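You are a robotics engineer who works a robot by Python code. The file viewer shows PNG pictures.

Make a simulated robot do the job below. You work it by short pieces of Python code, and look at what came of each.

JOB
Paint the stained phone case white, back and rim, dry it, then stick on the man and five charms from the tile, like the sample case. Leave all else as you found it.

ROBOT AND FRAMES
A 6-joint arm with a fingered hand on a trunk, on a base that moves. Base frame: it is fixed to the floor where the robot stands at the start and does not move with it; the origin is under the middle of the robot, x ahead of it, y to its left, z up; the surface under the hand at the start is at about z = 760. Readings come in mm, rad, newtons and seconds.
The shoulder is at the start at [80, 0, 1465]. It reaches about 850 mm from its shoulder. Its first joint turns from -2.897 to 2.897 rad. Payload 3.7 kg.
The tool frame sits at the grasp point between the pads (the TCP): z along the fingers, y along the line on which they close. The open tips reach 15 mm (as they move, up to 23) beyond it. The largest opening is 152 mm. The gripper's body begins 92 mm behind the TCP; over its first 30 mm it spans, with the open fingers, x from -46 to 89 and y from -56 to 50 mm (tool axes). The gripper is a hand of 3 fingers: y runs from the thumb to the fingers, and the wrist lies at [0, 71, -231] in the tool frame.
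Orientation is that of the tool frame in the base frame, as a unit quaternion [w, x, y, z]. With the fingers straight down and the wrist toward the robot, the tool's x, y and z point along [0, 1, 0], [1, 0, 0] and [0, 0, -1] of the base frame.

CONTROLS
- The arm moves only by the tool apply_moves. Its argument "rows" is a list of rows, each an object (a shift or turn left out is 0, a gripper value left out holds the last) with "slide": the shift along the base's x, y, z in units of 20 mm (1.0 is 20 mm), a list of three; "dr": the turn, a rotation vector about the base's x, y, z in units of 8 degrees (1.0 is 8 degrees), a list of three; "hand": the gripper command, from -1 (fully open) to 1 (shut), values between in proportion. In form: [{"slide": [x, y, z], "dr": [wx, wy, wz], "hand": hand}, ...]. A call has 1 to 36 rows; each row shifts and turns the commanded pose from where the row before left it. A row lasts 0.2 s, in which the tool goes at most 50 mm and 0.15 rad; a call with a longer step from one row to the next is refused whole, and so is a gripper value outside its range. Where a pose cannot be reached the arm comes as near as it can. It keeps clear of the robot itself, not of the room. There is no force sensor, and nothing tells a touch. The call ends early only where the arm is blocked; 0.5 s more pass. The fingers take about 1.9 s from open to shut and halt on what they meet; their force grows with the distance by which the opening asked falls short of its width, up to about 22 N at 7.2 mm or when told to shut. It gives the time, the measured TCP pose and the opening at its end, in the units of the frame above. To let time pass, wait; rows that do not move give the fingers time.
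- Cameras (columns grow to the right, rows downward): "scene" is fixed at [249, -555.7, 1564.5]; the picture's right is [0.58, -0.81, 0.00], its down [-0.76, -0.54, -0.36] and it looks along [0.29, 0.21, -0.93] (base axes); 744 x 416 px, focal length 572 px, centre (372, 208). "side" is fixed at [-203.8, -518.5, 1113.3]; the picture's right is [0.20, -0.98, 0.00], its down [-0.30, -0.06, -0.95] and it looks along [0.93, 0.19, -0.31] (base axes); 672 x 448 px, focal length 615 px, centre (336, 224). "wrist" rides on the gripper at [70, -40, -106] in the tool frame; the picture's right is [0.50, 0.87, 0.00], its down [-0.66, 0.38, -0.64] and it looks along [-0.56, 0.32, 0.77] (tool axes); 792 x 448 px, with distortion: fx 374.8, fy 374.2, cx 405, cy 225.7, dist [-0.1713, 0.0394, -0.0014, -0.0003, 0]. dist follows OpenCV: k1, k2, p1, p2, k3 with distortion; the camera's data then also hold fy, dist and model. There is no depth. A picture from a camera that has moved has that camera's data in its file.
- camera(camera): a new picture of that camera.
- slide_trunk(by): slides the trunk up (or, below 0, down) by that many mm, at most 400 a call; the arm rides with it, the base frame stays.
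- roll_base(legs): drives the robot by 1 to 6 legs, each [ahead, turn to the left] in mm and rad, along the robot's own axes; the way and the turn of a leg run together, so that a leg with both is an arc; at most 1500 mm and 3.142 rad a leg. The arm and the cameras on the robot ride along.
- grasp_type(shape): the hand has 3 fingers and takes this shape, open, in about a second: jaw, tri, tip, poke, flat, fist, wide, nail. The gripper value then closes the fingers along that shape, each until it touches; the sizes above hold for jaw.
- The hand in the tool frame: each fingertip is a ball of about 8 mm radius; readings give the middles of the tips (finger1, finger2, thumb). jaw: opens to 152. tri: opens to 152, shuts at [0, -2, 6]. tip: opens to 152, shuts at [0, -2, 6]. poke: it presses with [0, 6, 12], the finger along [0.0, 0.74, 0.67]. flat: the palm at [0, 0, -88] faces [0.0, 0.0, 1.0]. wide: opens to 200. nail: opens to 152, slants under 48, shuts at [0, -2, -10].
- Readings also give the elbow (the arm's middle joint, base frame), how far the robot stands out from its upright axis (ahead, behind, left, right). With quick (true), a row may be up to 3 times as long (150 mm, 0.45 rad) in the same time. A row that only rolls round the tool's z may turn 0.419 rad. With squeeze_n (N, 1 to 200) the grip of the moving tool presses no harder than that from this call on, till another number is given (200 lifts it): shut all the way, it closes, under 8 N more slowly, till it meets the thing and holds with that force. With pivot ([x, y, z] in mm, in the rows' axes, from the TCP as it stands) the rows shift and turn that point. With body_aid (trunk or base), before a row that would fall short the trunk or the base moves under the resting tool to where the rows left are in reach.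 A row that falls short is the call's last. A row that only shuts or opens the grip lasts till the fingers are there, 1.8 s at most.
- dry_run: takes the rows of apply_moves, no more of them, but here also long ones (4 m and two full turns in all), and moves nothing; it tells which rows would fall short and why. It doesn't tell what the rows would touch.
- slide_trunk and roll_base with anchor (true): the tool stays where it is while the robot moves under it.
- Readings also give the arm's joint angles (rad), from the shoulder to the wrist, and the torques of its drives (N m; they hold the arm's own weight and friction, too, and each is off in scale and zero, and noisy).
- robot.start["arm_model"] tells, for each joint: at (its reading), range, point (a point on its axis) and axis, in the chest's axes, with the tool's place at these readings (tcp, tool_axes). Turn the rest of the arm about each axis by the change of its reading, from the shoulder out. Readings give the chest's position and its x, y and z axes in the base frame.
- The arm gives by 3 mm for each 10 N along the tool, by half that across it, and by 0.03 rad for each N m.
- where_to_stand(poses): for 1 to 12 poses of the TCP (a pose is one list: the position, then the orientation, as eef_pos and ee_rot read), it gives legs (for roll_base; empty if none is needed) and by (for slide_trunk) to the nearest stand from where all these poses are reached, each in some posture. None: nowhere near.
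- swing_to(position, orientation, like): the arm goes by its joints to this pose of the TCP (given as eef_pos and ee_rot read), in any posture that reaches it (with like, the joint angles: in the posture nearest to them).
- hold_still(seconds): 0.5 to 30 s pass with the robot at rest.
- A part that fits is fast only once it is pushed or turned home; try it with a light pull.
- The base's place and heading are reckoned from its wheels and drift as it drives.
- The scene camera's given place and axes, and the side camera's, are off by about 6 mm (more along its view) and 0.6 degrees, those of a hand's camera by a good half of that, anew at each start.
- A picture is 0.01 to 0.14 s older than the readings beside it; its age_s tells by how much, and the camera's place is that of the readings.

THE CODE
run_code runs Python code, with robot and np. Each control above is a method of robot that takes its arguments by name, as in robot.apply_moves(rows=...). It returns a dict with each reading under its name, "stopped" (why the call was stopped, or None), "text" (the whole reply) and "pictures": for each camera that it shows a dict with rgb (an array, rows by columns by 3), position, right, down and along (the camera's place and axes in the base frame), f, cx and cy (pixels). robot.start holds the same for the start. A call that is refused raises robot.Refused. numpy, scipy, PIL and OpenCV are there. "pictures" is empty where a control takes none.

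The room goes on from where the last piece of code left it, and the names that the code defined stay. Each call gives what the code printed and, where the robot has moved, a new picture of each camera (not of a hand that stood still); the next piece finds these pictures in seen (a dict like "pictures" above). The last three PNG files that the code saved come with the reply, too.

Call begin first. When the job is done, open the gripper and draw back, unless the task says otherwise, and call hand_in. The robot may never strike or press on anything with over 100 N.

Request:
begin()

```text
The code runs in /workdir/runs/start0.
t: 0.0
eef_pos: [276.1, -271.5, 865.1]
ee_rot: [0.0, 0.707, 0.707, 0.0]
finger_gap: 151.8
shape: jaw
fingertips: [[72.9, 42.1, 5.8], [-73.1, 42.1, 5.5], [0.1, -83.6, 5.5]]
joint angles: [0.794, 0.26, 0.0, 1.262, -0.527, -1.995, -0.897]
joint torques: [0.46, 9.89, -0.03, 4.38, -0.46, -0.33, -0.07]
elbow: [166.2, -87.4, 1142.4]
trunk travel left (down, up): [-825.0, 15.0]
robot x, y, heading: [-0.5, 0.1, 0.001]
stands out: [409.0, 268.0, 304.0, 357.0]
chest position: [0.9, 0.4, 1464.2]
chest axes: [[1.0, 0.0, 0.0], [0.0, 1.0, 0.0001], [0.0, -0.0001, 1.0]]
at 0 s; pictures: scene, wrist, side
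```

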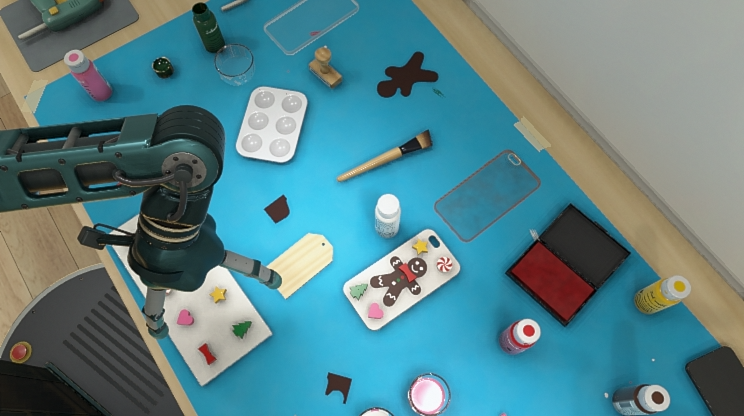

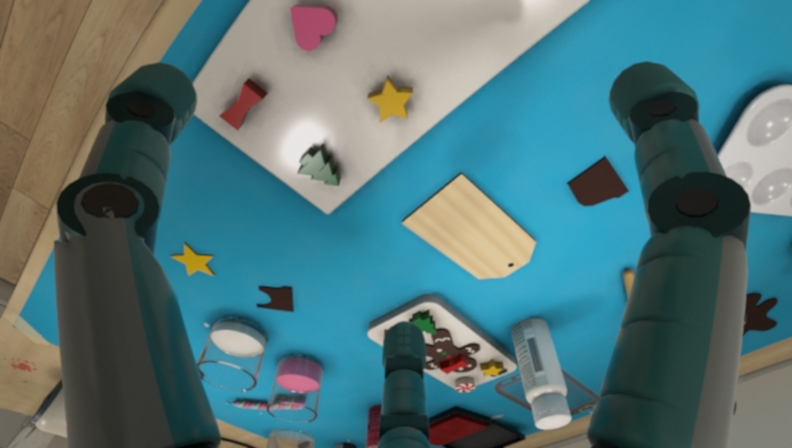

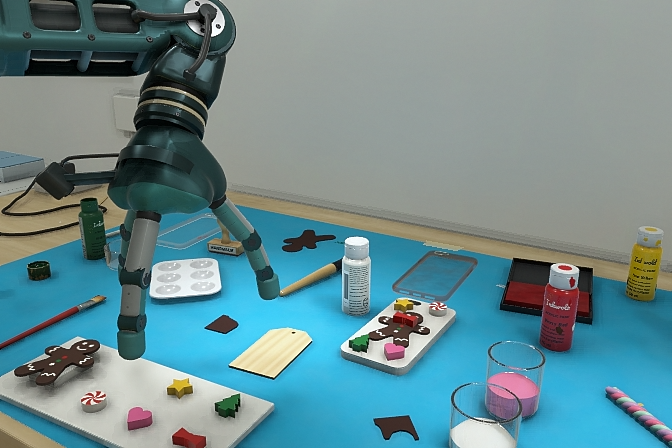

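```python
from PIL import Image
import json
s=robot.start
for k,v in s.items():
    if k!='pictures': print(k, v)
for c,p in s['pictures'].items():
    print(c,{k:v for k,v in p.items() if k!='rgb'})
    im=Image.fromarray(p['rgb']); im.resize((im.width*2,im.height*2),Image.LANCZOS).save(f'{c}0.png')
```

```text
stopped None
text t: 0.0
eef_pos: [276.1, -271.5, 865.1]
ee_rot: [0.0, 0.707, 0.707, 0.0]
finger_gap: 151.8
shape: jaw
fingertips: [[72.9, 42.1, 5.8], [-73.1, 42.1, 5.5], [0.1, -83.6, 5.5]]
joint angles: [0.794, 0.26, 0.0, 1.262, -0.527, -1.995, -0.897]
joint torques: [0.46, 9.89, -0.03, 4.38, -0.46, -0.33, -0.07]
elbow: [166.2, -87.4, 1142.4]
trunk travel left (down, up): [-825.0, 15.0]
robot x, y, heading: [-0.5, 0.1, 0.001]
stands out: [409.0, 268.0, 304.0, 357.0]
chest position: [0.9, 0.4, 1464.2]
chest axes: [[1.0, 0.0, 0.0], [0.0, 1.0, 0.0001], [0.0, -0.0001, 1.0]]
t 0.0
eef_pos [276.1, -271.5, 865.1]
ee_rot [0.0, 0.707, 0.707, 0.0]
finger_gap 151.8
shape jaw
fingertips [[72.9, 42.1, 5.8], [-73.1, 42.1, 5.5], [0.1, -83.6, 5.5]]
joint angles [0.794, 0.26, 0.0, 1.262, -0.527, -1.995, -0.897]
joint torques [0.46, 9.89, -0.03, 4.38, -0.46, -0.33, -0.07]
elbow [166.2, -87.4, 1142.4]
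trunk travel left (down, up) [-825.0, 15.0]
robot x, y, heading [-0.5, 0.1, 0.001]
stands out [409.0, 268.0, 304.0, 357.0]
chest position [0.9, 0.4, 1464.2]
chest axes [[1.0, 0.0, 0.0], [0.0, 1.0, 0.0001], [0.0, -0.0001, 1.0]]
arm_model {'at': [0.79395, 0.2597, 0.0, 1.26152, -0.52709, -1.99561, -0.89727], 'range': [[-2.86234, 2.86234], [-1.15192, 2.16421], [0.0, 0.0], [0.03491, 2.56563], [-2.86234, 2.86234], [-2.00713, 0.95993], [-3.00197, 3.00197]], 'point': [[80.0, 0.1, 98.3], [80.0, 0.1, 0.1], [98.4, -18.6, -98.9], [165.2, -86.6, -320.8], [222.6, -145.0, -359.9], [347.2, -271.7, -368.8], [302.2, -271.7, -422.4]], 'axis': [[0.0, -0.0001, -1.0], [-0.7131, -0.7011, 0.0001], [0.0, 0.0, 0.0], [-0.7131, -0.7011, 0.0001], [0.7002, -0.7122, -0.0495], [-0.5988, -0.6236, 0.5024], [-0.6427, 0.0, -0.7661]], 'slides': [False, False, False, False, False, False, False], 'tcp': [276.5, -271.7, -599.3], 'tool_axes': [[0.0001, 1.0, -0.0001], [1.0, -0.0001, 0.0001], [0.0001, -0.0001, -1.0]]}
scene {'position': array([ 249. , -555.7, 1564.5]), 'right': array([ 0.5799, -0.8147,  0.    ]), 'down': array([-0.7594, -0.5406, -0.3621]), 'along': array([ 0.295 ,  0.21  , -0.9321]), 'f': 571.5, 'cx': 372.0, 'cy': 208.0, 'age_s': 0.114}
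wrist {'position': array([ 236.1, -200.6,  972. ]), 'right': array([8.654e-01, 5.012e-01, 6.000e-04]), 'down': array([ 0.3833, -0.6626,  0.6435]), 'along': array([ 0.323 , -0.5567, -0.7654]), 'f': 374.8, 'cx': 405.0, 'cy': 225.7, 'fy': 374.2, 'dist': array([-0.1713,  0.0394, -0.0014, -0.0003,  0.    ]), 'model': 'radial', 'age_s': 0.027}
side {'position': array([-203.8, -518.5, 1113.3]), 'right': array([ 0.2047, -0.9788,  0.    ]), 'down': array([-0.3047, -0.0637, -0.9503]), 'along': array([ 0.9302,  0.1945, -0.3113]), 'f': 615.4, 'cx': 336.0, 'cy': 224.0, 'age_s': 0.06}
at 0 s; pictures: scene0.png, wrist0.png, side0.png
```

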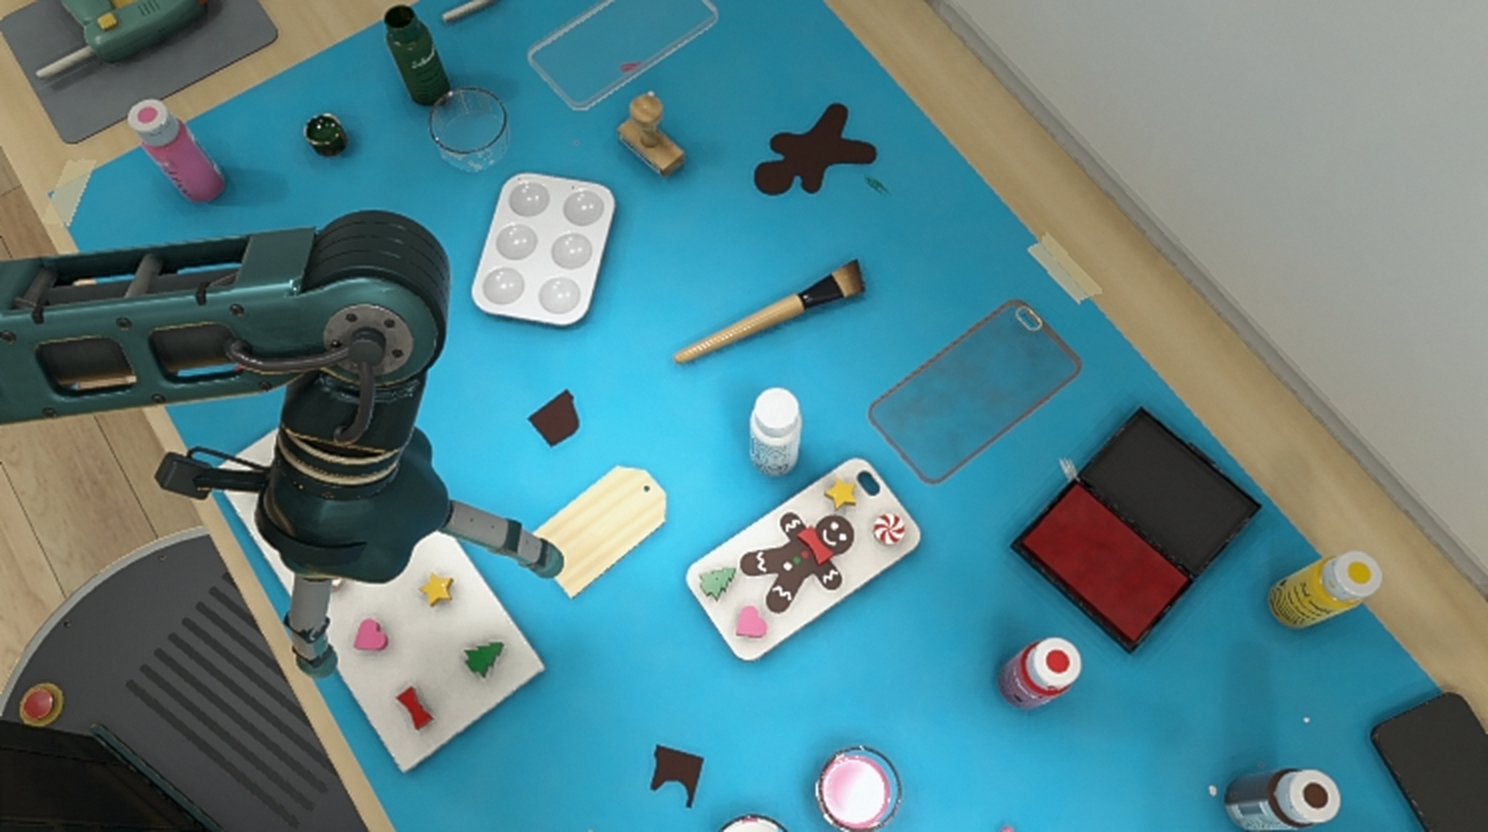

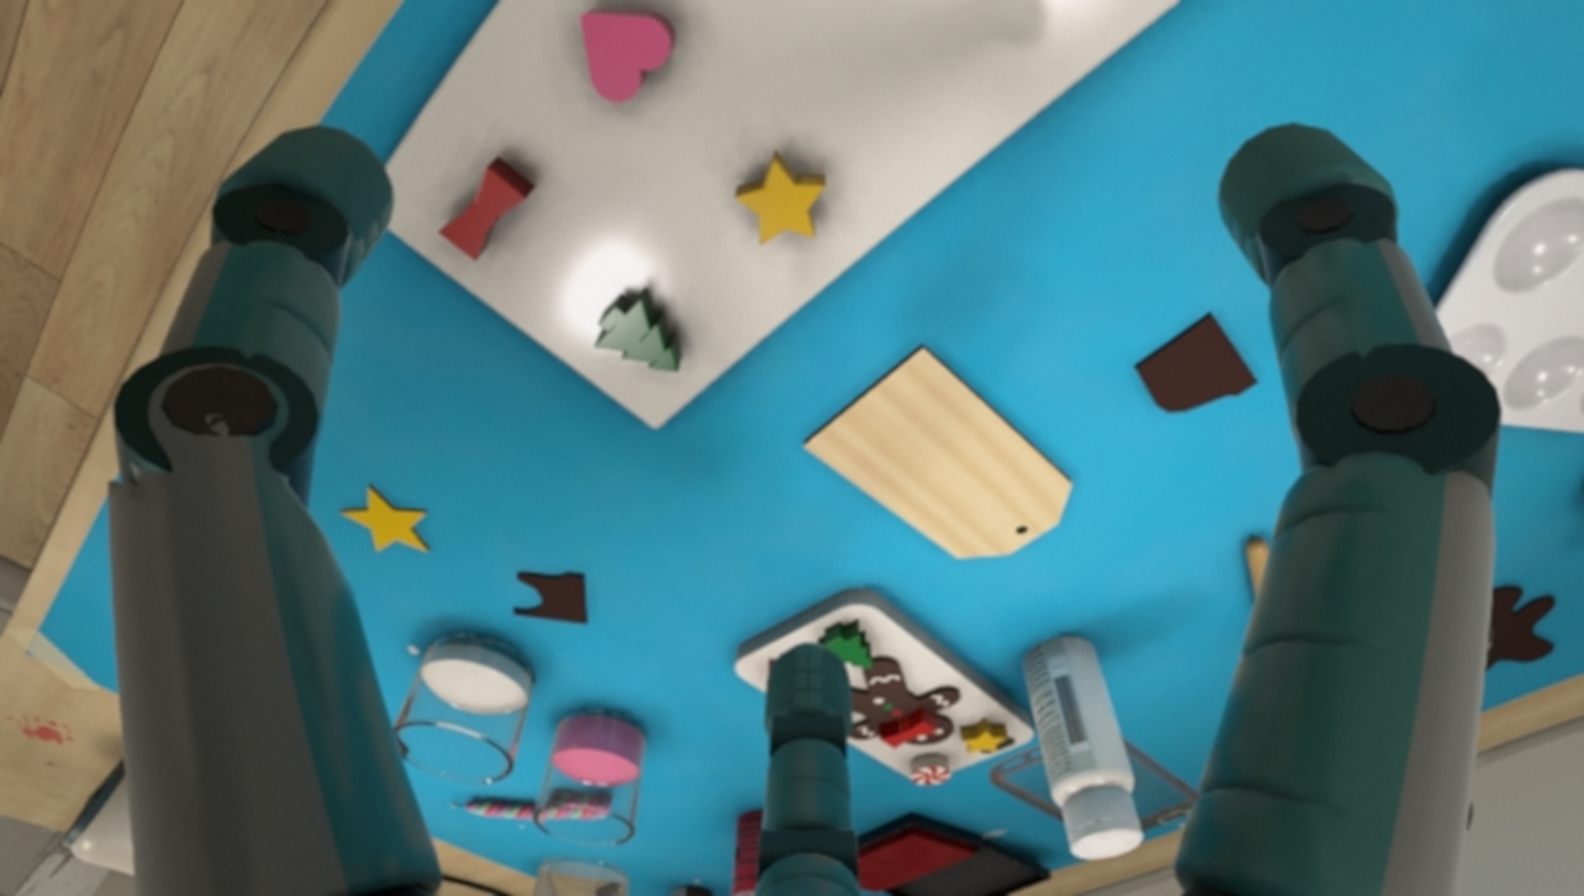

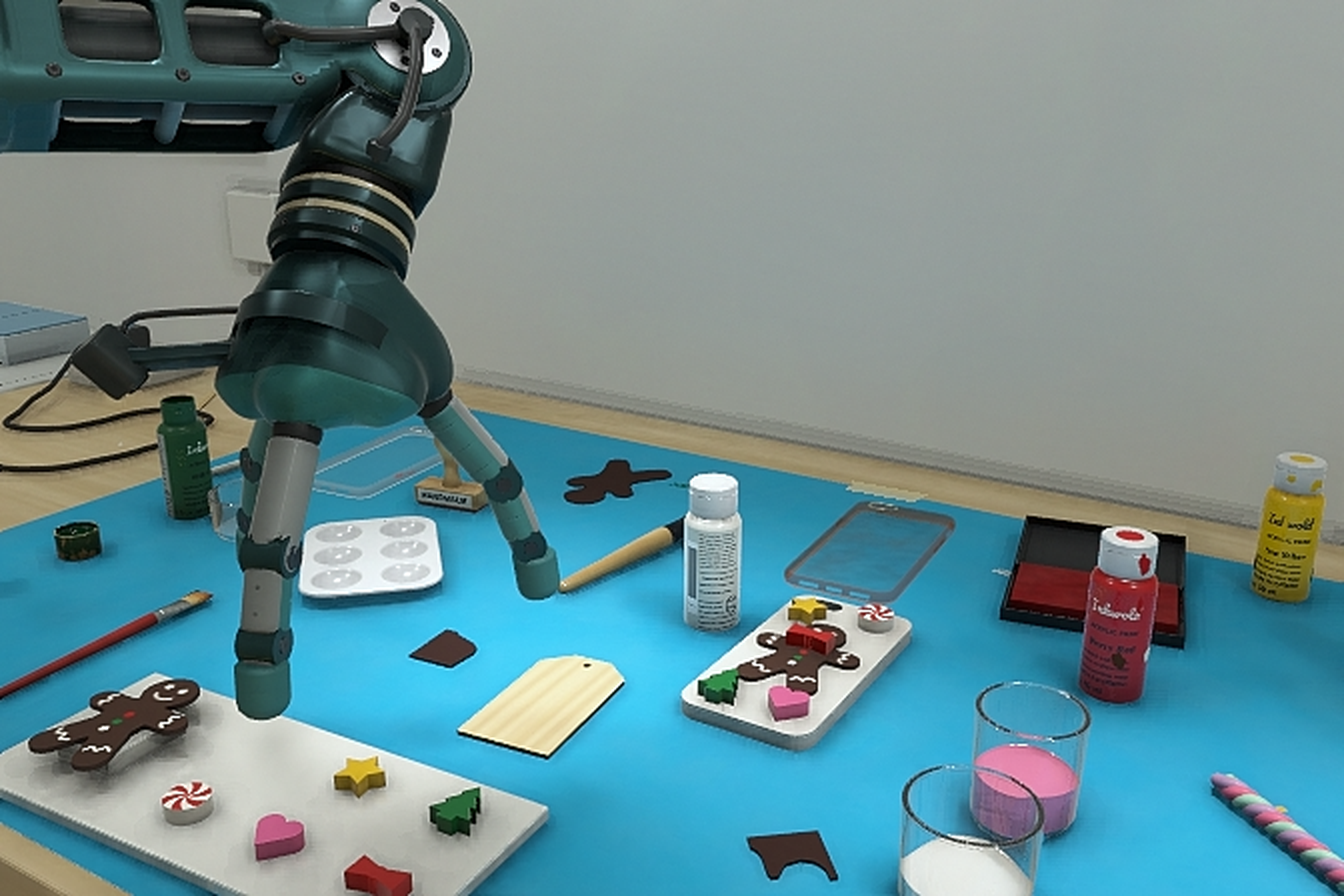

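```python
import cv2, time
from scipy.spatial.transform import Rotation as Rot
np.set_printoptions(precision=2,suppress=True,linewidth=150)
def q2R(q): return Rot.from_quat([q[1],q[2],q[3],q[0]]).as_matrix()
def R2q(R):
    q=Rot.from_matrix(R).as_quat(); return [float(q[3]),float(q[0]),float(q[1]),float(q[2])]
def ray(p,u,v):
    if 'dist' in p:
        K=np.array([[p['f'],0,p['cx']],[0,p['fy'],p['cy']],[0,0,1.]])
        xy=cv2.undistortPointsIter(np.array([[[u,v]]],float),K,np.array(p['dist'],float),None,None,(3,100,1e-9))[0,0]
    else: xy=[(u-p['cx'])/p['f'],(v-p['cy'])/p['f']]
    d=xy[0]*np.array(p['right'])+xy[1]*np.array(p['down'])+np.array(p['along'])
    return np.array(p['position'],float),d/np.linalg.norm(d)
def onz(p,u,v,z=760):
    o,d=ray(p,u,v); return o+d*(z-o[2])/d[2]
def proj(p,X):
    X=np.atleast_2d(np.array(X,float))-np.array(p['position'])
    x=X@np.array(p['right']);y=X@np.array(p['down']);z=X@np.array(p['along'])
    x=x/z;y=y/z
    if 'dist' in p:
        k1,k2,p1,p2,k3=p['dist'];r2=x*x+y*y
        c=1+k1*r2+k2*r2*r2+k3*r2**3
        xd=x*c+2*p1*x*y+p2*(r2+2*x*x); yd=y*c+p1*(r2+2*y*y)+2*p2*x*y
        u=np.stack([p['cx']+p['f']*xd,p['cy']+p['fy']*yd],1)
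        u[r2>3.0]=-1e4
    else: u=np.stack([p['cx']+p['f']*x,p['cy']+p['f']*y],1)
    u[z<=0]=-1e4
    return u
def tri(obs):
    A=np.zeros((3,3));b=np.zeros(3)
    for p,u,v in obs:
        o,d=ray(p,u,v);M=np.eye(3)-np.outer(d,d);A+=M;b+=M@o
    X=np.linalg.solve(A,b)
    return X,[float(np.linalg.norm(proj(p,X)[0]-[u,v])) for p,u,v in obs]
def ortho(p,x0,x1,y0,y1,z,s=2,grid=0):
    # top view: up = +x, left = +y
    xs=x1-np.arange(int((x1-x0)*s))/s; ys=y1-np.arange(int((y1-y0)*s))/s
    XX,YY=np.meshgrid(xs,ys,indexing='ij')
    uv=proj(p,np.stack([XX.ravel(),YY.ravel(),np.full(XX.size,z)],1)).astype(np.float32)
    im=cv2.remap(p['rgb'],uv[:,0].reshape(XX.shape),uv[:,1].reshape(XX.shape),cv2.INTER_CUBIC)
    if grid: im=drawgrid(im,x0,x1,y0,y1,s,grid)
    return im
def drawgrid(im,x0,x1,y0,y1,s,grid):
    im=np.ascontiguousarray(im); ov=im.copy()
    for x in np.arange(np.ceil(x0/grid)*grid,x1,grid):
        r=int(round((x1-x)*s)); cv2.line(ov,(0,r),(im.shape[1],r),(255,255,0),1)
    for y in np.arange(np.ceil(y0/grid)*grid,y1,grid):
        c=int(round((y1-y)*s)); cv2.line(ov,(c,0),(c,im.shape[0]),(255,255,0),1)
    im=cv2.addWeighted(im,0.7,ov,0.3,0)
    for x in np.arange(np.ceil(x0/grid)*grid,x1,grid):
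        r=int(round((x1-x)*s)); cv2.putText(im,str(int(x)),(2,r-2),0,0.4,(255,255,0),1)
    for y in np.arange(np.ceil(y0/grid)*grid,y1,grid):
        c=int(round((y1-y)*s)); cv2.putText(im,str(int(y)),(c+2,12),0,0.4,(255,255,0),1)
    return im
def save(im,name,s=1):
    if isinstance(im,dict): im=im['rgb']
    if s!=1: im=cv2.resize(im,None,fx=s,fy=s,interpolation=cv2.INTER_CUBIC)
    Image.fromarray(im).save(name)
def crop(p,u0,v0,u1,v1,name,s=4):
    save(p['rgb'][v0:v1,u0:u1],name,s)
class St: pass
S=St(); S.last=robot.start; S.p=np.array(robot.start['eef_pos'],float); S.R=q2R([0,2**-.5,2**-.5,0]); S.hand=-1
def meas(r=None):
    r=r or S.last; return np.array(r['eef_pos'],float),q2R(r['ee_rot'])
def mkrows(p0,R0,p1,R1,step=40,astep=0.13,hand=None,n=None):
    dp=np.array(p1,float)-p0; rv=Rot.from_matrix(R1@R0.T).as_rotvec()
    n=n or max(1,int(np.ceil(np.linalg.norm(dp)/step)),int(np.ceil(np.linalg.norm(rv)/astep)))
    rows=[]
    for i in range(n):
        r={'slide':(dp/n/20).tolist(),'dr':(np.degrees(rv)/n/8).tolist()}
        if hand is not None: r['hand']=float(hand)
        rows.append(r)
    return rows
def rep(r):
    p,R=meas(r)
    print('t',r['t'],'pos',p,'err',p-S.p,'aerr',np.degrees(Rot.from_matrix(R@S.R.T).as_rotvec()),'gap',r['finger_gap'],'stop',r['stopped'])
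def go(p=None,R=None,step=40,astep=0.13,hand=None,n=None,quiet=False,**kw):
    p=S.p if p is None else np.array(p,float); R=S.R if R is None else R
    rows=mkrows(S.p,S.R,p,R,step,astep,hand,n)
    for i in range(0,len(rows),36):
        r=robot.apply_moves(rows=rows[i:i+36],**kw); S.last=r
        if r['stopped']: break
    S.p=p.copy();S.R=R.copy()
    if hand is not None: S.hand=hand
    if not quiet or r['stopped']: rep(r)
    if r['stopped']:
        print(r['text']); S.p,S.R=meas(r); raise RuntimeError('stopped')
    return r
def dry(p,R=None,p0=None,R0=None):
    R=S.R if R is None else R
    rows=mkrows(S.p,S.R,p,R,100,0.3)
    r=robot.dry_run(rows=rows); return r['text']
def cam(c='wrist'):
    return robot.camera(camera=c)['pictures'][c]
RD=q2R([0,2**-.5,2**-.5,0])
def Rz(d): return Rot.from_euler('z',d,degrees=True).as_matrix()
def Rx(d): return Rot.from_euler('x',d,degrees=True).as_matrix()
def Ry(d): return Rot.from_euler('y',d,degrees=True).as_matrix()
P0=robot.start['pictures']
save(ortho(P0['scene'],100,900,-900,200,760,1.2,50),'o.png')
print(dry([276,-271,1050]))
r=go([276,-271,1050])
print(r['text'])
```

```text
would fall short: row 1, 2 (row 1: joint 5 at its end (1 is at the shoulder); short by 88.0 mm and 0.0 rad; no clear posture reaches the last pose from here; it does with the base 450.0 mm ahead and 0.0 to the left; with body_aid the robot looks for a place from which the rows are in reach)
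fingertips at the last pose, as now bent (base frame): [[318.0, -198.0, 1044.0], [318.0, -344.0, 1044.0], [192.0, -271.0, 1044.0]]
t 0.5 pos [ 277.2 -272.8  869. ] err [   1.2   -1.8 -181. ] aerr [0. 0. 0.] gap 151.8 stop None
t: 0.5
eef_pos: [277.2, -272.8, 869.0]
ee_rot: [0.0, 0.707, 0.707, 0.0]
finger_gap: 151.8
shape: jaw
fingertips: [[72.9, 42.1, 5.8], [-73.1, 42.1, 5.5], [0.1, -83.6, 5.5]]
joint angles: [0.794, 0.258, 0.0, 1.281, -0.531, -2.011, -0.906]
joint torques: [0.55, 9.5, -0.03, 4.34, -0.49, -0.34, -0.1]
elbow: [165.1, -89.5, 1145.7]
out of reach, approached as far as the arm can: row 1 (row 1: joint 5 at its end (1 is at the shoulder); short by 33.0 mm and 0.0 rad)
joints allow a turn about the tool's z of: [0.0, -2.094]
trunk travel left (down, up): [-825.0, 15.0]
robot x, y, heading: [-0.5, 0.1, 0.001]
stands out: [409.0, 268.0, 304.0, 357.0]
chest position: [0.9, 0.4, 1464.2]
chest axes: [[1.0, 0.0, 0.0], [0.0, 1.0, 0.0001], [0.0, -0.0001, 1.0]]
at 0 s; pictures: scene, wrist, side, o.png
```

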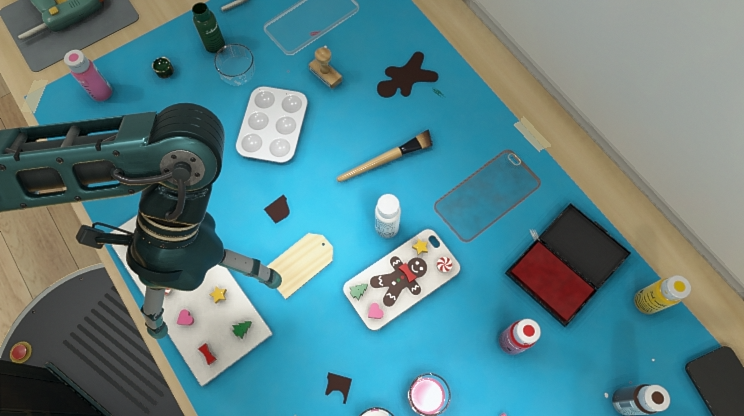

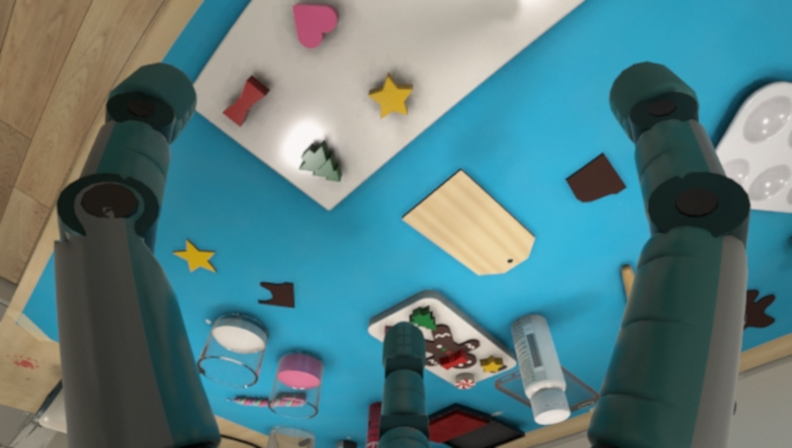

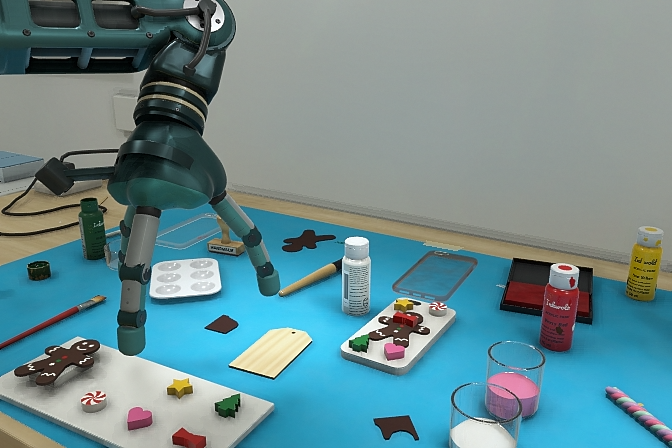

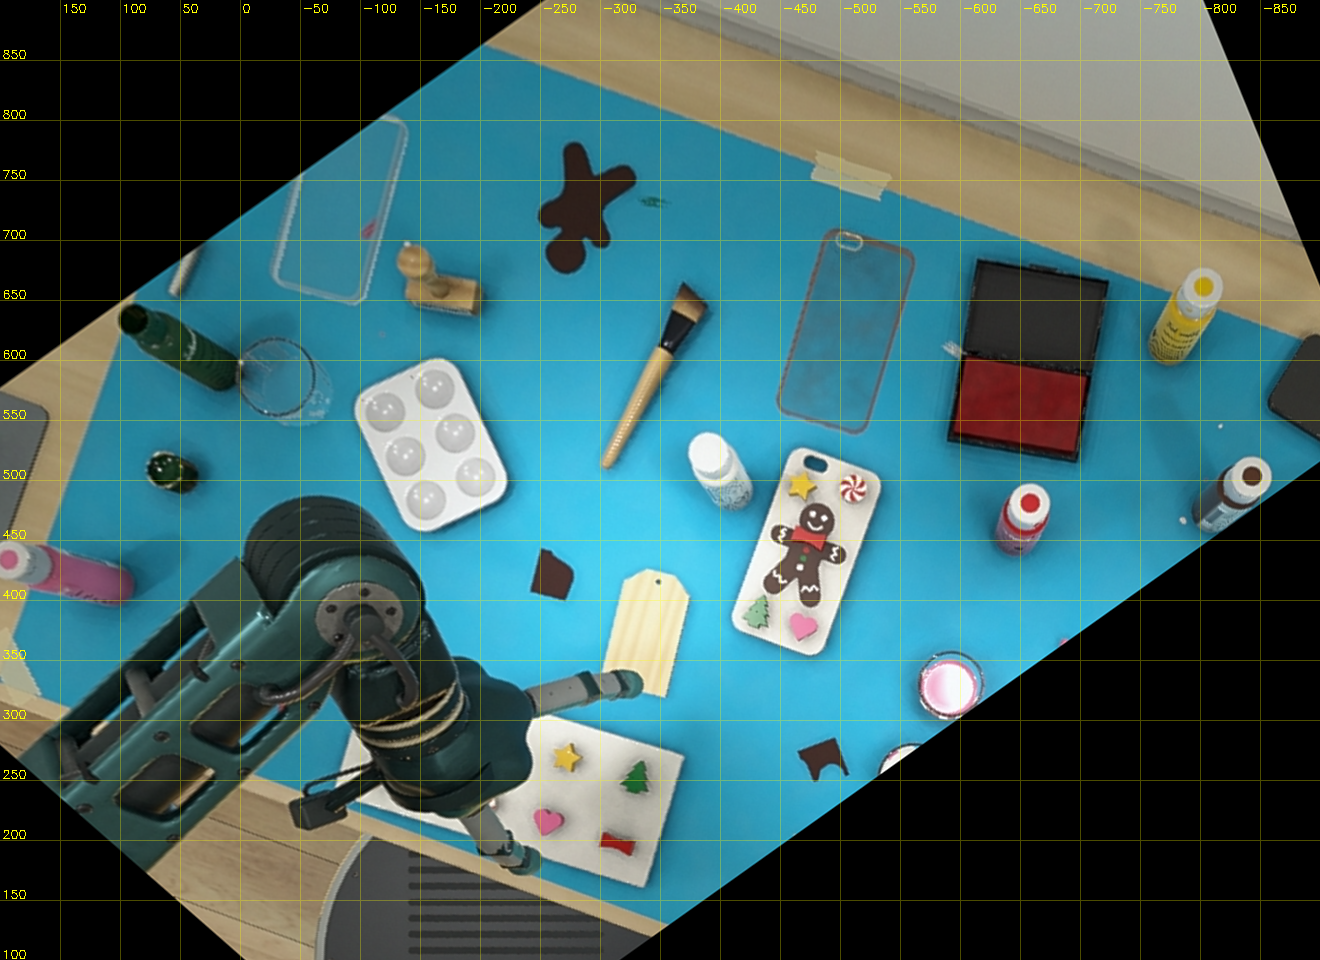

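```python
from scipy.optimize import least_squares
AM=robot.start['arm_model']
J=[0,1,3,4,5,6]
at=np.array(AM['at'])[J]; rng=np.array(AM['range'])[J]; pts=np.array(AM['point'])[J]; axs=np.array(AM['axis'])[J]; axs/=np.linalg.norm(axs,axis=1)[:,None]
tcp0=np.array(AM['tcp']); TR0=np.array(AM['tool_axes']).T
def rod(a,t):
    K=np.array([[0,-a[2],a[1]],[a[2],0,-a[0]],[-a[1],a[0],0]]); return np.eye(3)+np.sin(t)*K+(1-np.cos(t))*K@K
def fk(q,full=False):
    R=np.eye(3);t=np.zeros(3);P=[];A=[]
    for i in range(6):
        P.append(R@pts[i]+t);A.append(R@axs[i])
        Ri=rod(axs[i],q[i]-at[i]); ti=pts[i]-Ri@pts[i]
        t=R@ti+t; R=R@Ri
    if full: return R@tcp0+t,R@TR0,np.array(P),np.array(A)
    return R@tcp0+t,R@TR0
def chest(r=None):
    r=r or S.last
    return np.array(r['chest position'],float),np.array(r['chest axes'],float).T
def qnow(r=None):
    r=r or S.last; return np.array(r['joint angles'])[J]
def ik(p,R,q0,ch=None,it=60):
    cp,cR=ch or chest()
    pc=cR.T@(np.array(p,float)-cp); Rc=cR.T@R
    q=np.array(q0,float)
    for k in range(it):
        x,Rr,P,A=fk(q,True)
        e=np.r_[(pc-x)/300,Rot.from_matrix(Rc@Rr.T).as_rotvec()]
        if np.linalg.norm(e)<1e-4: break
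        Jm=np.vstack([np.cross(A,x-P).T/300,A.T])
        dq=np.linalg.solve(Jm.T@Jm+1e-3*np.eye(6),Jm.T@e)
        m=np.abs(dq).max()
        if m>0.4: dq*=0.4/m
        q=np.clip(q+dq,rng[:,0],rng[:,1])
    return q,np.linalg.norm(e)
def margin(q): return float(np.min(np.minimum(q-rng[:,0],rng[:,1]-q)))
def iks(p,R,ch=None,n=20):
    rs=np.random.RandomState(0);sol=[]
    for i in range(n):
        q,e=ik(p,R,rs.uniform(rng[:,0],rng[:,1])*0.8,ch)
        if e<1e-3 and not any(np.abs(q-s).max()<0.05 for s in sol): sol.append(q)
    return sol
S.p,S.R=meas(); S.R=RD.copy()
print(fk(qnow())[0]+chest()[0])
for pos in [[250,-250,780],[280,-550,800],[620,-500,780],[620,-500,900],[450,-400,1000],[580,-330,780]]:
    print(pos)
    for yaw in range(-180,180,30):
        print('  ',yaw,[np.round(s,2).tolist() for s in iks(pos,Rz(yaw)@RD,n=10)])
```

```text
[ 277.61 -271.56  869.31]
[250, -250, 780]
   -180 [[1.2, -0.01, 1.28, 0.74, -1.1, 1.65], [-1.95, -1.09, 1.28, 2.14, 0.79, 2.88], [-1.94, -1.09, 1.28, -1.01, -0.79, -0.26]]
   -150 [[1.21, 0.1, 1.14, 0.7, -1.42, 1.24], [-1.93, -1.08, 1.14, -1.67, -0.69, -0.09]]
   -120 [[1.17, 0.22, 0.98, 0.54, -1.65, 0.84], [-1.98, -1.06, 0.98, -2.29, -0.75, 0.1]]
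   -90 [[1.09, 0.32, 0.83, 0.31, -1.77, 0.45], [-2.06, -1.03, 0.83, -2.74, -0.88, 0.12]]
   -60 [[0.99, 0.36, 0.75, 0.04, -1.81, 0.05]]
   -30 [[0.89, 0.33, 0.8, -0.24, -1.79, -0.34]]
   0 [[0.81, 0.25, 0.93, -0.49, -1.69, -0.74]]
   30 [[0.75, 0.13, 1.1, -0.66, -1.49, -1.13], [-2.39, -1.08, 1.1, 1.85, -0.69, 0.03]]
   60 [[0.75, 0.01, 1.25, -0.74, -1.19, -1.53], [-2.39, -1.09, 1.25, 1.17, -0.75, 0.23]]
   90 [[0.82, -0.08, 1.35, 2.5, 0.83, 1.09], [0.82, -0.08, 1.35, -0.64, -0.83, -2.05], [-2.33, -1.08, 1.35, 0.59, -0.91, 0.24]]
   120 [[0.96, -0.13, 1.4, -0.11, -0.58, -2.98], [-2.19, -1.07, 1.4, 0.07, -1.02, 0.03]]
   150 [[1.11, -0.1, 1.37, 0.55, -0.74, 2.25], [1.11, -0.1, 1.37, -2.59, 0.74, -0.89], [-2.04, -1.07, 1.37, -0.45, -0.96, -0.2]]
[280, -550, 800]
   -180 []
   -150 []
   -120 []
   -90 []
   -60 []
   -30 []
   0 []
   30 []
   60 []
   90 []
   120 []
   150 []
[620, -500, 780]
   -180 []
   -150 []
   -120 []
   -90 []
   -60 []
   -30 []
   0 []
   30 []
   60 []
   90 []
   120 []
   150 []
[620, -500, 900]
   -180 []
   -150 []
   -120 []
   -90 []
   -60 []
   -30 []
   0 []
   30 []
   60 []
   90 []
   120 []
   150 []
[450, -400, 1000]
   -180 [[0.93, 0.66, 1.11, 0.56, -1.34, 2.2]]
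   -150 [[0.96, 0.81, 0.81, 0.69, -1.55, 1.67]]
   -120 []
   -90 []
   -60 []
   -30 []
   0 []
   30 []
   60 [[0.7, 0.78, 0.87, -0.69, -1.52, -1.75]]
   90 [[0.73, 0.64, 1.14, -0.52, -1.31, -2.28]]
   120 [[0.79, 0.57, 1.26, -0.18, -1.16, -2.87]]
   150 [[0.87, 0.58, 1.25, 0.24, -1.17, 2.78]]
[580, -330, 780]
   -180 []
   -150 []
   -120 []
   -90 []
   -60 []
   -30 []
   0 []
   30 []
   60 []
   90 []
   120 []
   150 []
at 0 s; pictures: none, as the robot has not moved
```

```python
pw=P0['wrist']; 
CP=np.array([70,-40,-106.]); CR=RD.T@np.stack([pw['right'],pw['down'],pw['along']],1)
print(CR)
def W(q,ch=None):
    cp,cR=ch or chest(); x,R=fk(q); return cp+cR@x,cR@R
HP=np.array([[73,42,14],[-73,42,14],[0,-84,14],[0,0,15],[70,-40,-106],[95,-55,-115],[0,71,-231],[-46,50,-92],[46,50,-92],[-46,-56,-92]],float)
def sendposes(poses,hands=None,quiet=False,**kw):
    rows=[];p0,R0=S.p,S.R
    for i,(p,R) in enumerate(poses):
        rows+=mkrows(p0,R0,p,R,48,0.145,None if hands is None else hands[i]); p0,R0=np.array(p,float),R
    for i in range(0,len(rows),36):
        r=robot.apply_moves(rows=rows[i:i+36],**kw); S.last=r
        if r['stopped'] or 'out of reach' in r['text']:
            print(r['text']); S.p,S.R=meas(r); raise RuntimeError('stopped')
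    S.p,S.R=p0.copy(),R0.copy()
    if not quiet: rep(r)
    return r
def lin(p0,R0,p1,R1,step=40,astep=0.12):
    dp=np.array(p1,float)-p0; rv=Rot.from_matrix(R1@R0.T).as_rotvec()
    n=max(1,int(np.ceil(np.linalg.norm(dp)/step)),int(np.ceil(np.linalg.norm(rv)/astep)))
    return [(p0+dp*(i+1)/n,Rot.from_rotvec(rv*(i+1)/n).as_matrix()@R0) for i in range(n)]
def check(poses,q=None,ch=None):
    q=qnow() if q is None else q; mm=9
    for i,(p,R) in enumerate(poses):
        q2,e=ik(p,R,q,ch)
        if e>2e-3 or np.abs(q2-q).max()>0.7: return False,(i,len(poses),round(e,3),q2)
        q=q2; mm=min(mm,margin(q))
    return True,(mm,q)
def go(p=None,R=None,step=40,astep=0.12,hand=None,quiet=False,**kw):
    p=S.p if p is None else np.array(p,float); R=S.R if R is None else R
    poses=lin(S.p,S.R,p,R,step,astep)
    ok,info=check(poses)
    if not ok: raise RuntimeError(f'plan fails {info}')
    if hand is not None: S.hand=hand
    return sendposes(poses,None if hand is None else [hand]*len(poses),quiet,**kw)
def jpath(q1,q0=None):
    q0=qnow() if q0 is None else q0
    n=max(2,int(np.abs(q1-q0).max()/0.02))
    full=[W(q0+(q1-q0)*(i+1)/n) for i in range(n)]
    out=[];pl,Rl=W(q0);kl=-1
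    for i,(p,R) in enumerate(full):
        if i==n-1 or np.linalg.norm(p-pl)>28 or Rot.from_matrix(R@Rl.T).magnitude()>0.09 or i-kl>=7:
            out.append((p,R));pl,Rl=p,R;kl=i
    return out
def minz(poses): return min((p+HP@R.T)[:,2].min() for p,R in poses)
def goq(q1,zmin=880,**kw):
    ps=jpath(q1); mz=minz(ps)
    if mz<zmin: raise RuntimeError(f'too low {mz}')
    return sendposes(ps,**kw)
r=go([290,-275,880],Rz(50)@RD)
r=go([400,-300,1000],Rz(85)@RD)
print(qnow())
```

```text
[[ 0.5  -0.66 -0.56]
 [ 0.87  0.38  0.32]
 [-0.   -0.64  0.77]]
t 2.6 pos [ 289.4 -274.2  879.6] err [-0.6  0.8 -0.4] aerr [-0.15 -0.07  0.01] gap 151.8 stop None
t 4.3 pos [ 402.8 -301.3  999.6] err [ 2.8 -1.3 -0.4] aerr [0.12 0.11 0.07] gap 151.8 stop None
[ 0.61  0.34  1.65 -0.59 -1.59 -2.23]
at 4 s; pictures: scene, wrist, side
```

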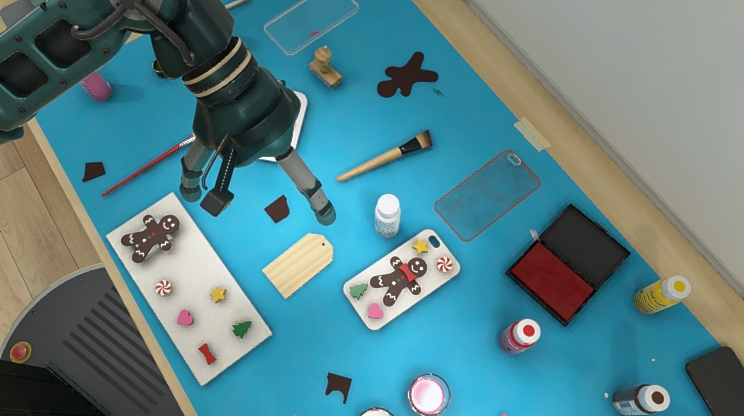

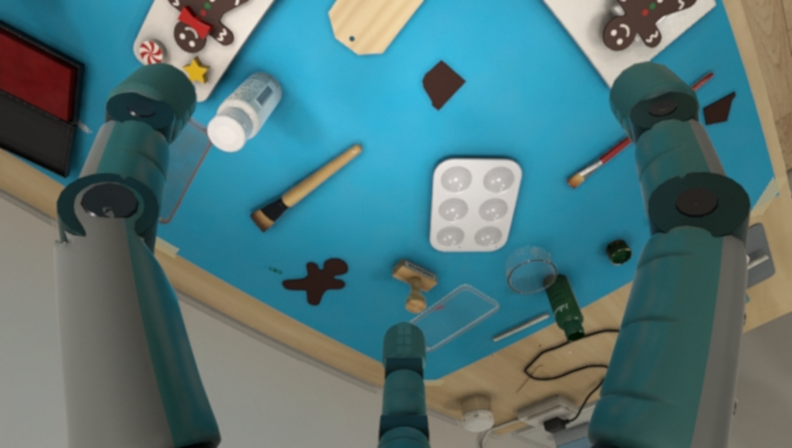

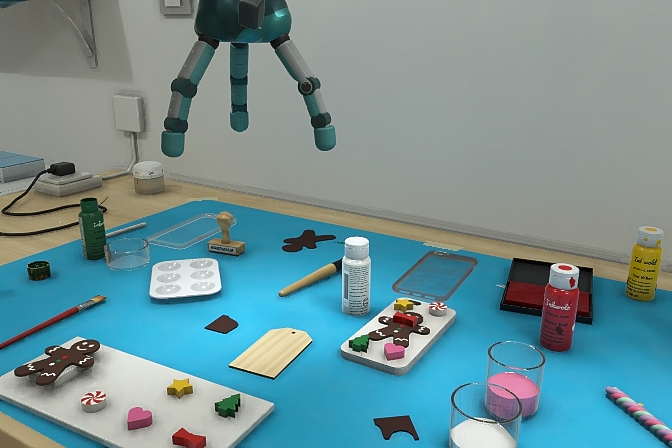

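```python
def campose(p,R): return p+R@CP,R@CR
def lookq(cpos,target,q0=None,wpos=1.0,tcpmin=930):
    q0=qnow() if q0 is None else q0
    cpos=np.array(cpos,float);target=np.array(target,float)
    def f(q):
        p,R=W(q);c,C=campose(p,R); d=C.T@(target-c); d/=np.linalg.norm(d)
        return np.r_[(c-cpos)/100*wpos,(d-np.array([0,-0.12,0.993]))*10,(q-q0)*0.15,max(0,tcpmin-(p+HP@R.T)[:,2].min())/10]
    r=least_squares(f,np.clip(q0,rng[:,0]+0.11,rng[:,1]-0.11),bounds=(rng[:,0]+0.1,rng[:,1]-0.1))
    p,R=W(r.x); c,C=campose(p,R)
    print('q',r.x,'tcp',p,'cam',c,'along',C[:,2])
    return r.x
V={}
q=lookq([420,100,1200],[520,330,760]); 
goq(q); V['left']=cam(); save(V['left'],'a.png',2)
```

```text
q [-0.69  0.35  1.95 -0.9  -1.91 -2.25] tcp [ 448.26  168.14 1088.69] cam [ 421.05   99.34 1199.43] along [ 0.2   0.56 -0.8 ]
t 8.1 pos [ 451.8  169.7 1087.8] err [ 3.54  1.56 -0.89] aerr [-0.03 -0.   -0.1 ] gap 151.8 stop None
at 8 s; pictures: scene, wrist, side, a.png
```

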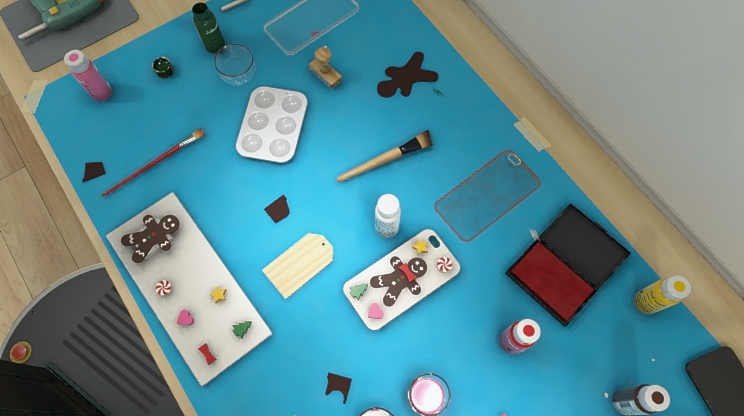

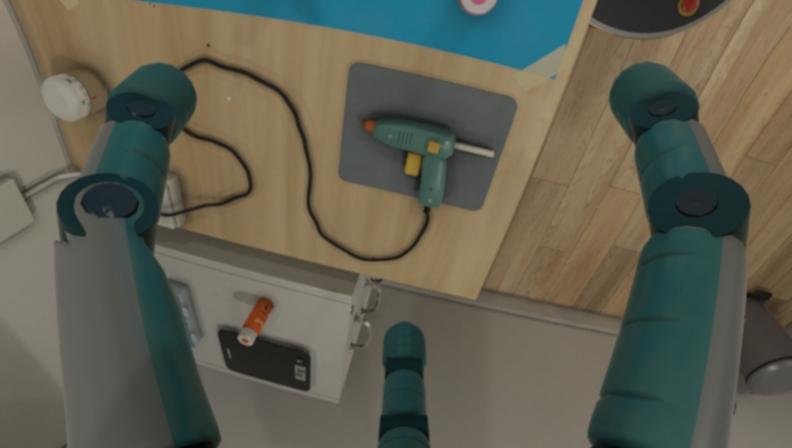

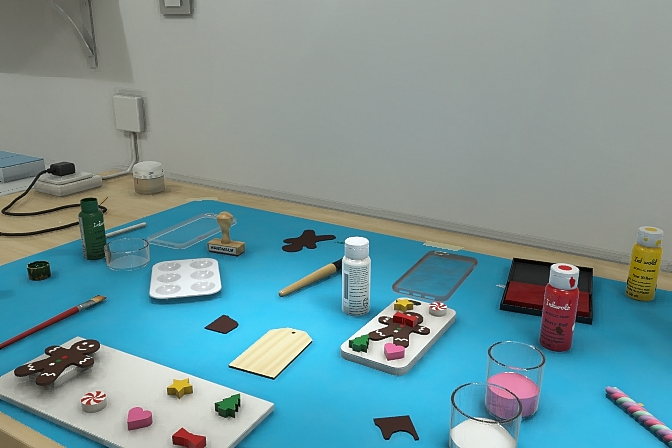

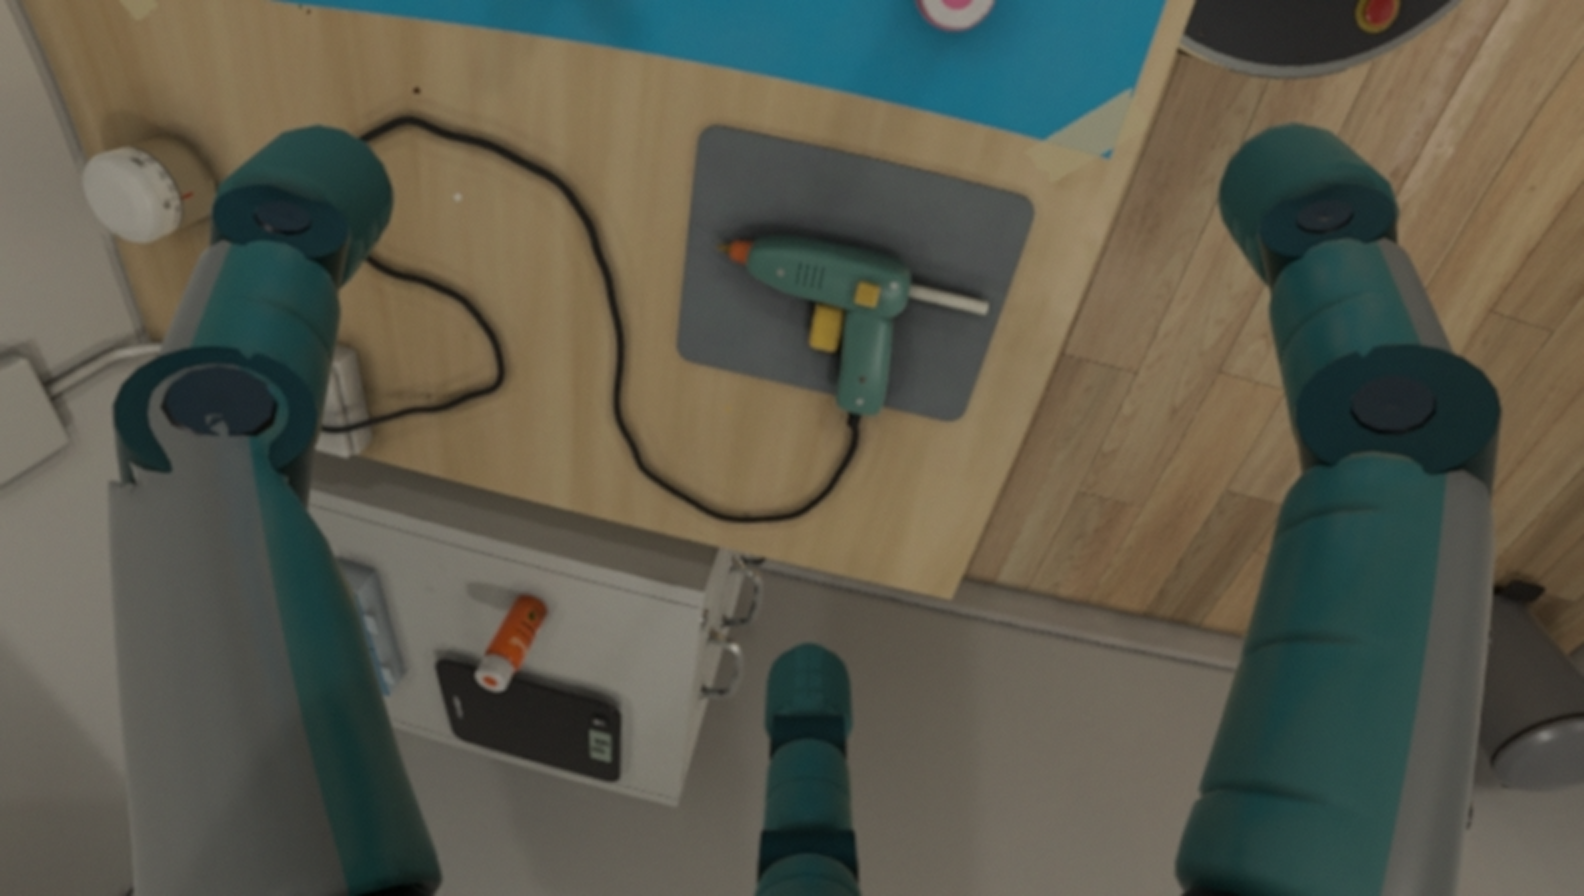

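```python
V['scene0']=seen['scene'];V['side0']=seen['side']
q=lookq([150,-480,1230],[230,-820,760],q0=np.array([1.4,0.5,1.6,0,-1.3,-1.0]))
goq(q); V['right']=cam(); save(V['right'],'a.png',2)
```

```text
q [ 1.21  1.    0.82 -0.91 -1.91 -1.45] tcp [ 171.77 -562.52 1128.39] cam [ 148.88 -478.7  1229.32] along [ 0.2  -0.66 -0.73]
t 14.5 pos [ 170.8 -562.5 1128.2] err [-0.97  0.02 -0.19] aerr [ 0.07 -0.03  0.09] gap 151.8 stop None
at 14 s; pictures: scene, wrist, side, a.png
```

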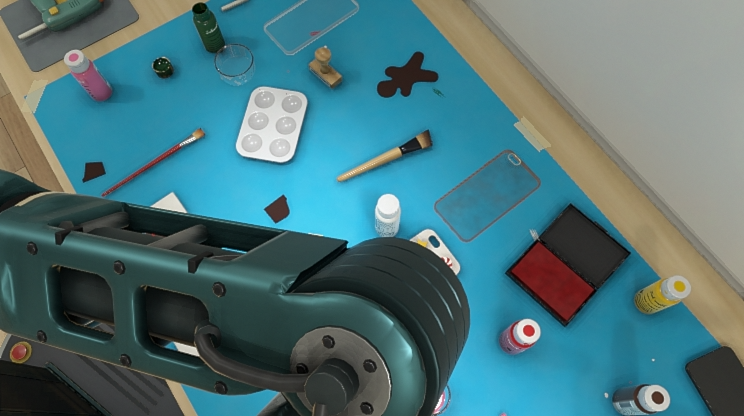

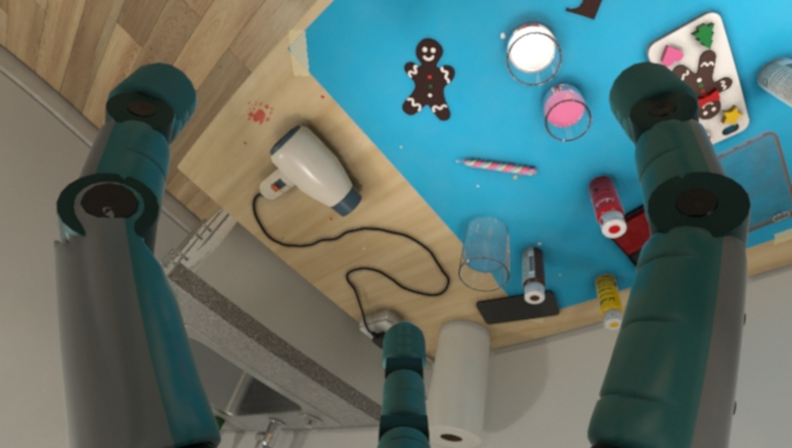

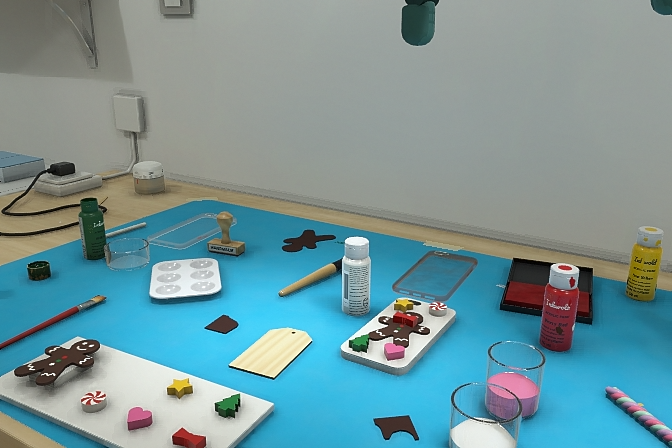

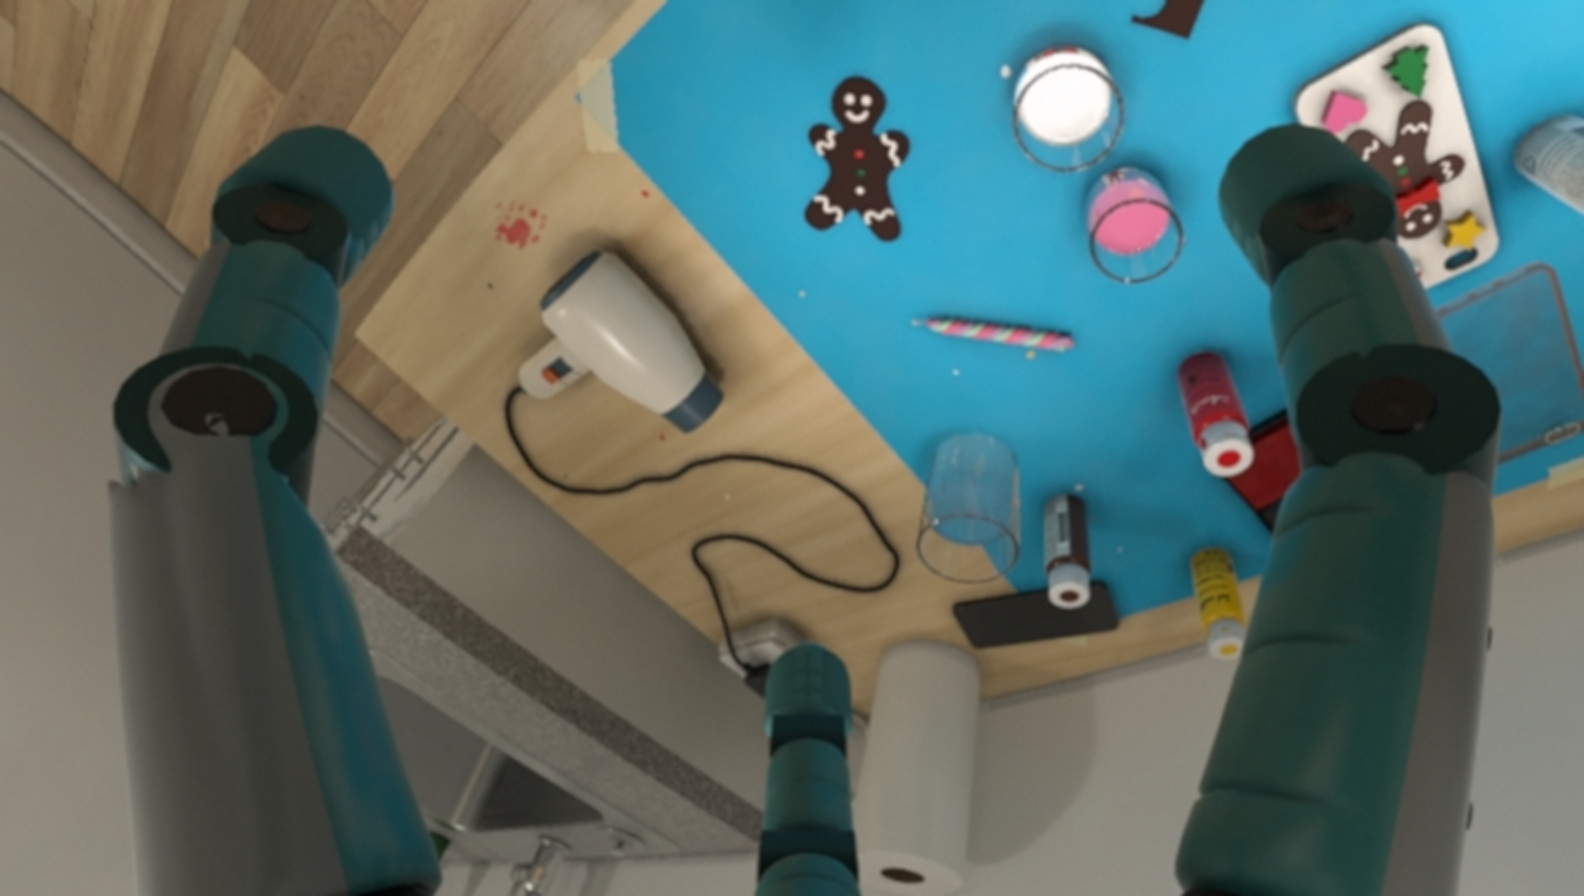

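```python
a=onz(V['scene0'],3,88); b=onz(V['scene0'],185,414); print(a,b,np.degrees(np.arctan2(-(a-b)[0],(a-b)[1])))
for uv in [(355,333),(665,0),(720,660)]: print(onz(V['right'],uv[0]/2,uv[1]/2))
for uv in [(953,597),(1193,0),(365,460)]: print(onz(V['left'],uv[0]/2,uv[1]/2))
save(ortho(V['right'],-200,750,-1300,-300,760,1.2,50),'o.png')
q=lookq([420,-330,1080],[0,0,750],q0=np.array([0.8,0.5,1.2,0,-1.8,1.0]))
ps=jpath(q);print(minz(ps))
```

```text
[324.21 242.66 760.  ] [ 121.45 -342.42  760.  ] -19.114050470975286
[ -143.88 -1065.87   760.  ]
[  22.41 -641.31  760.  ]
[  362.78 -1275.95   760.  ]
[438.43 559.78 760.  ]
[287.95 134.95 760.  ]
[931.16 389.64 760.  ]
q [ 0.61  0.42  1.55 -0.11 -1.91  2.65] tcp [ 333.9  -253.74 1013.54] cam [ 421.11 -331.42 1077.55] along [-0.65  0.62 -0.45]
949.6073227057879
at 14 s; pictures: o.png
```

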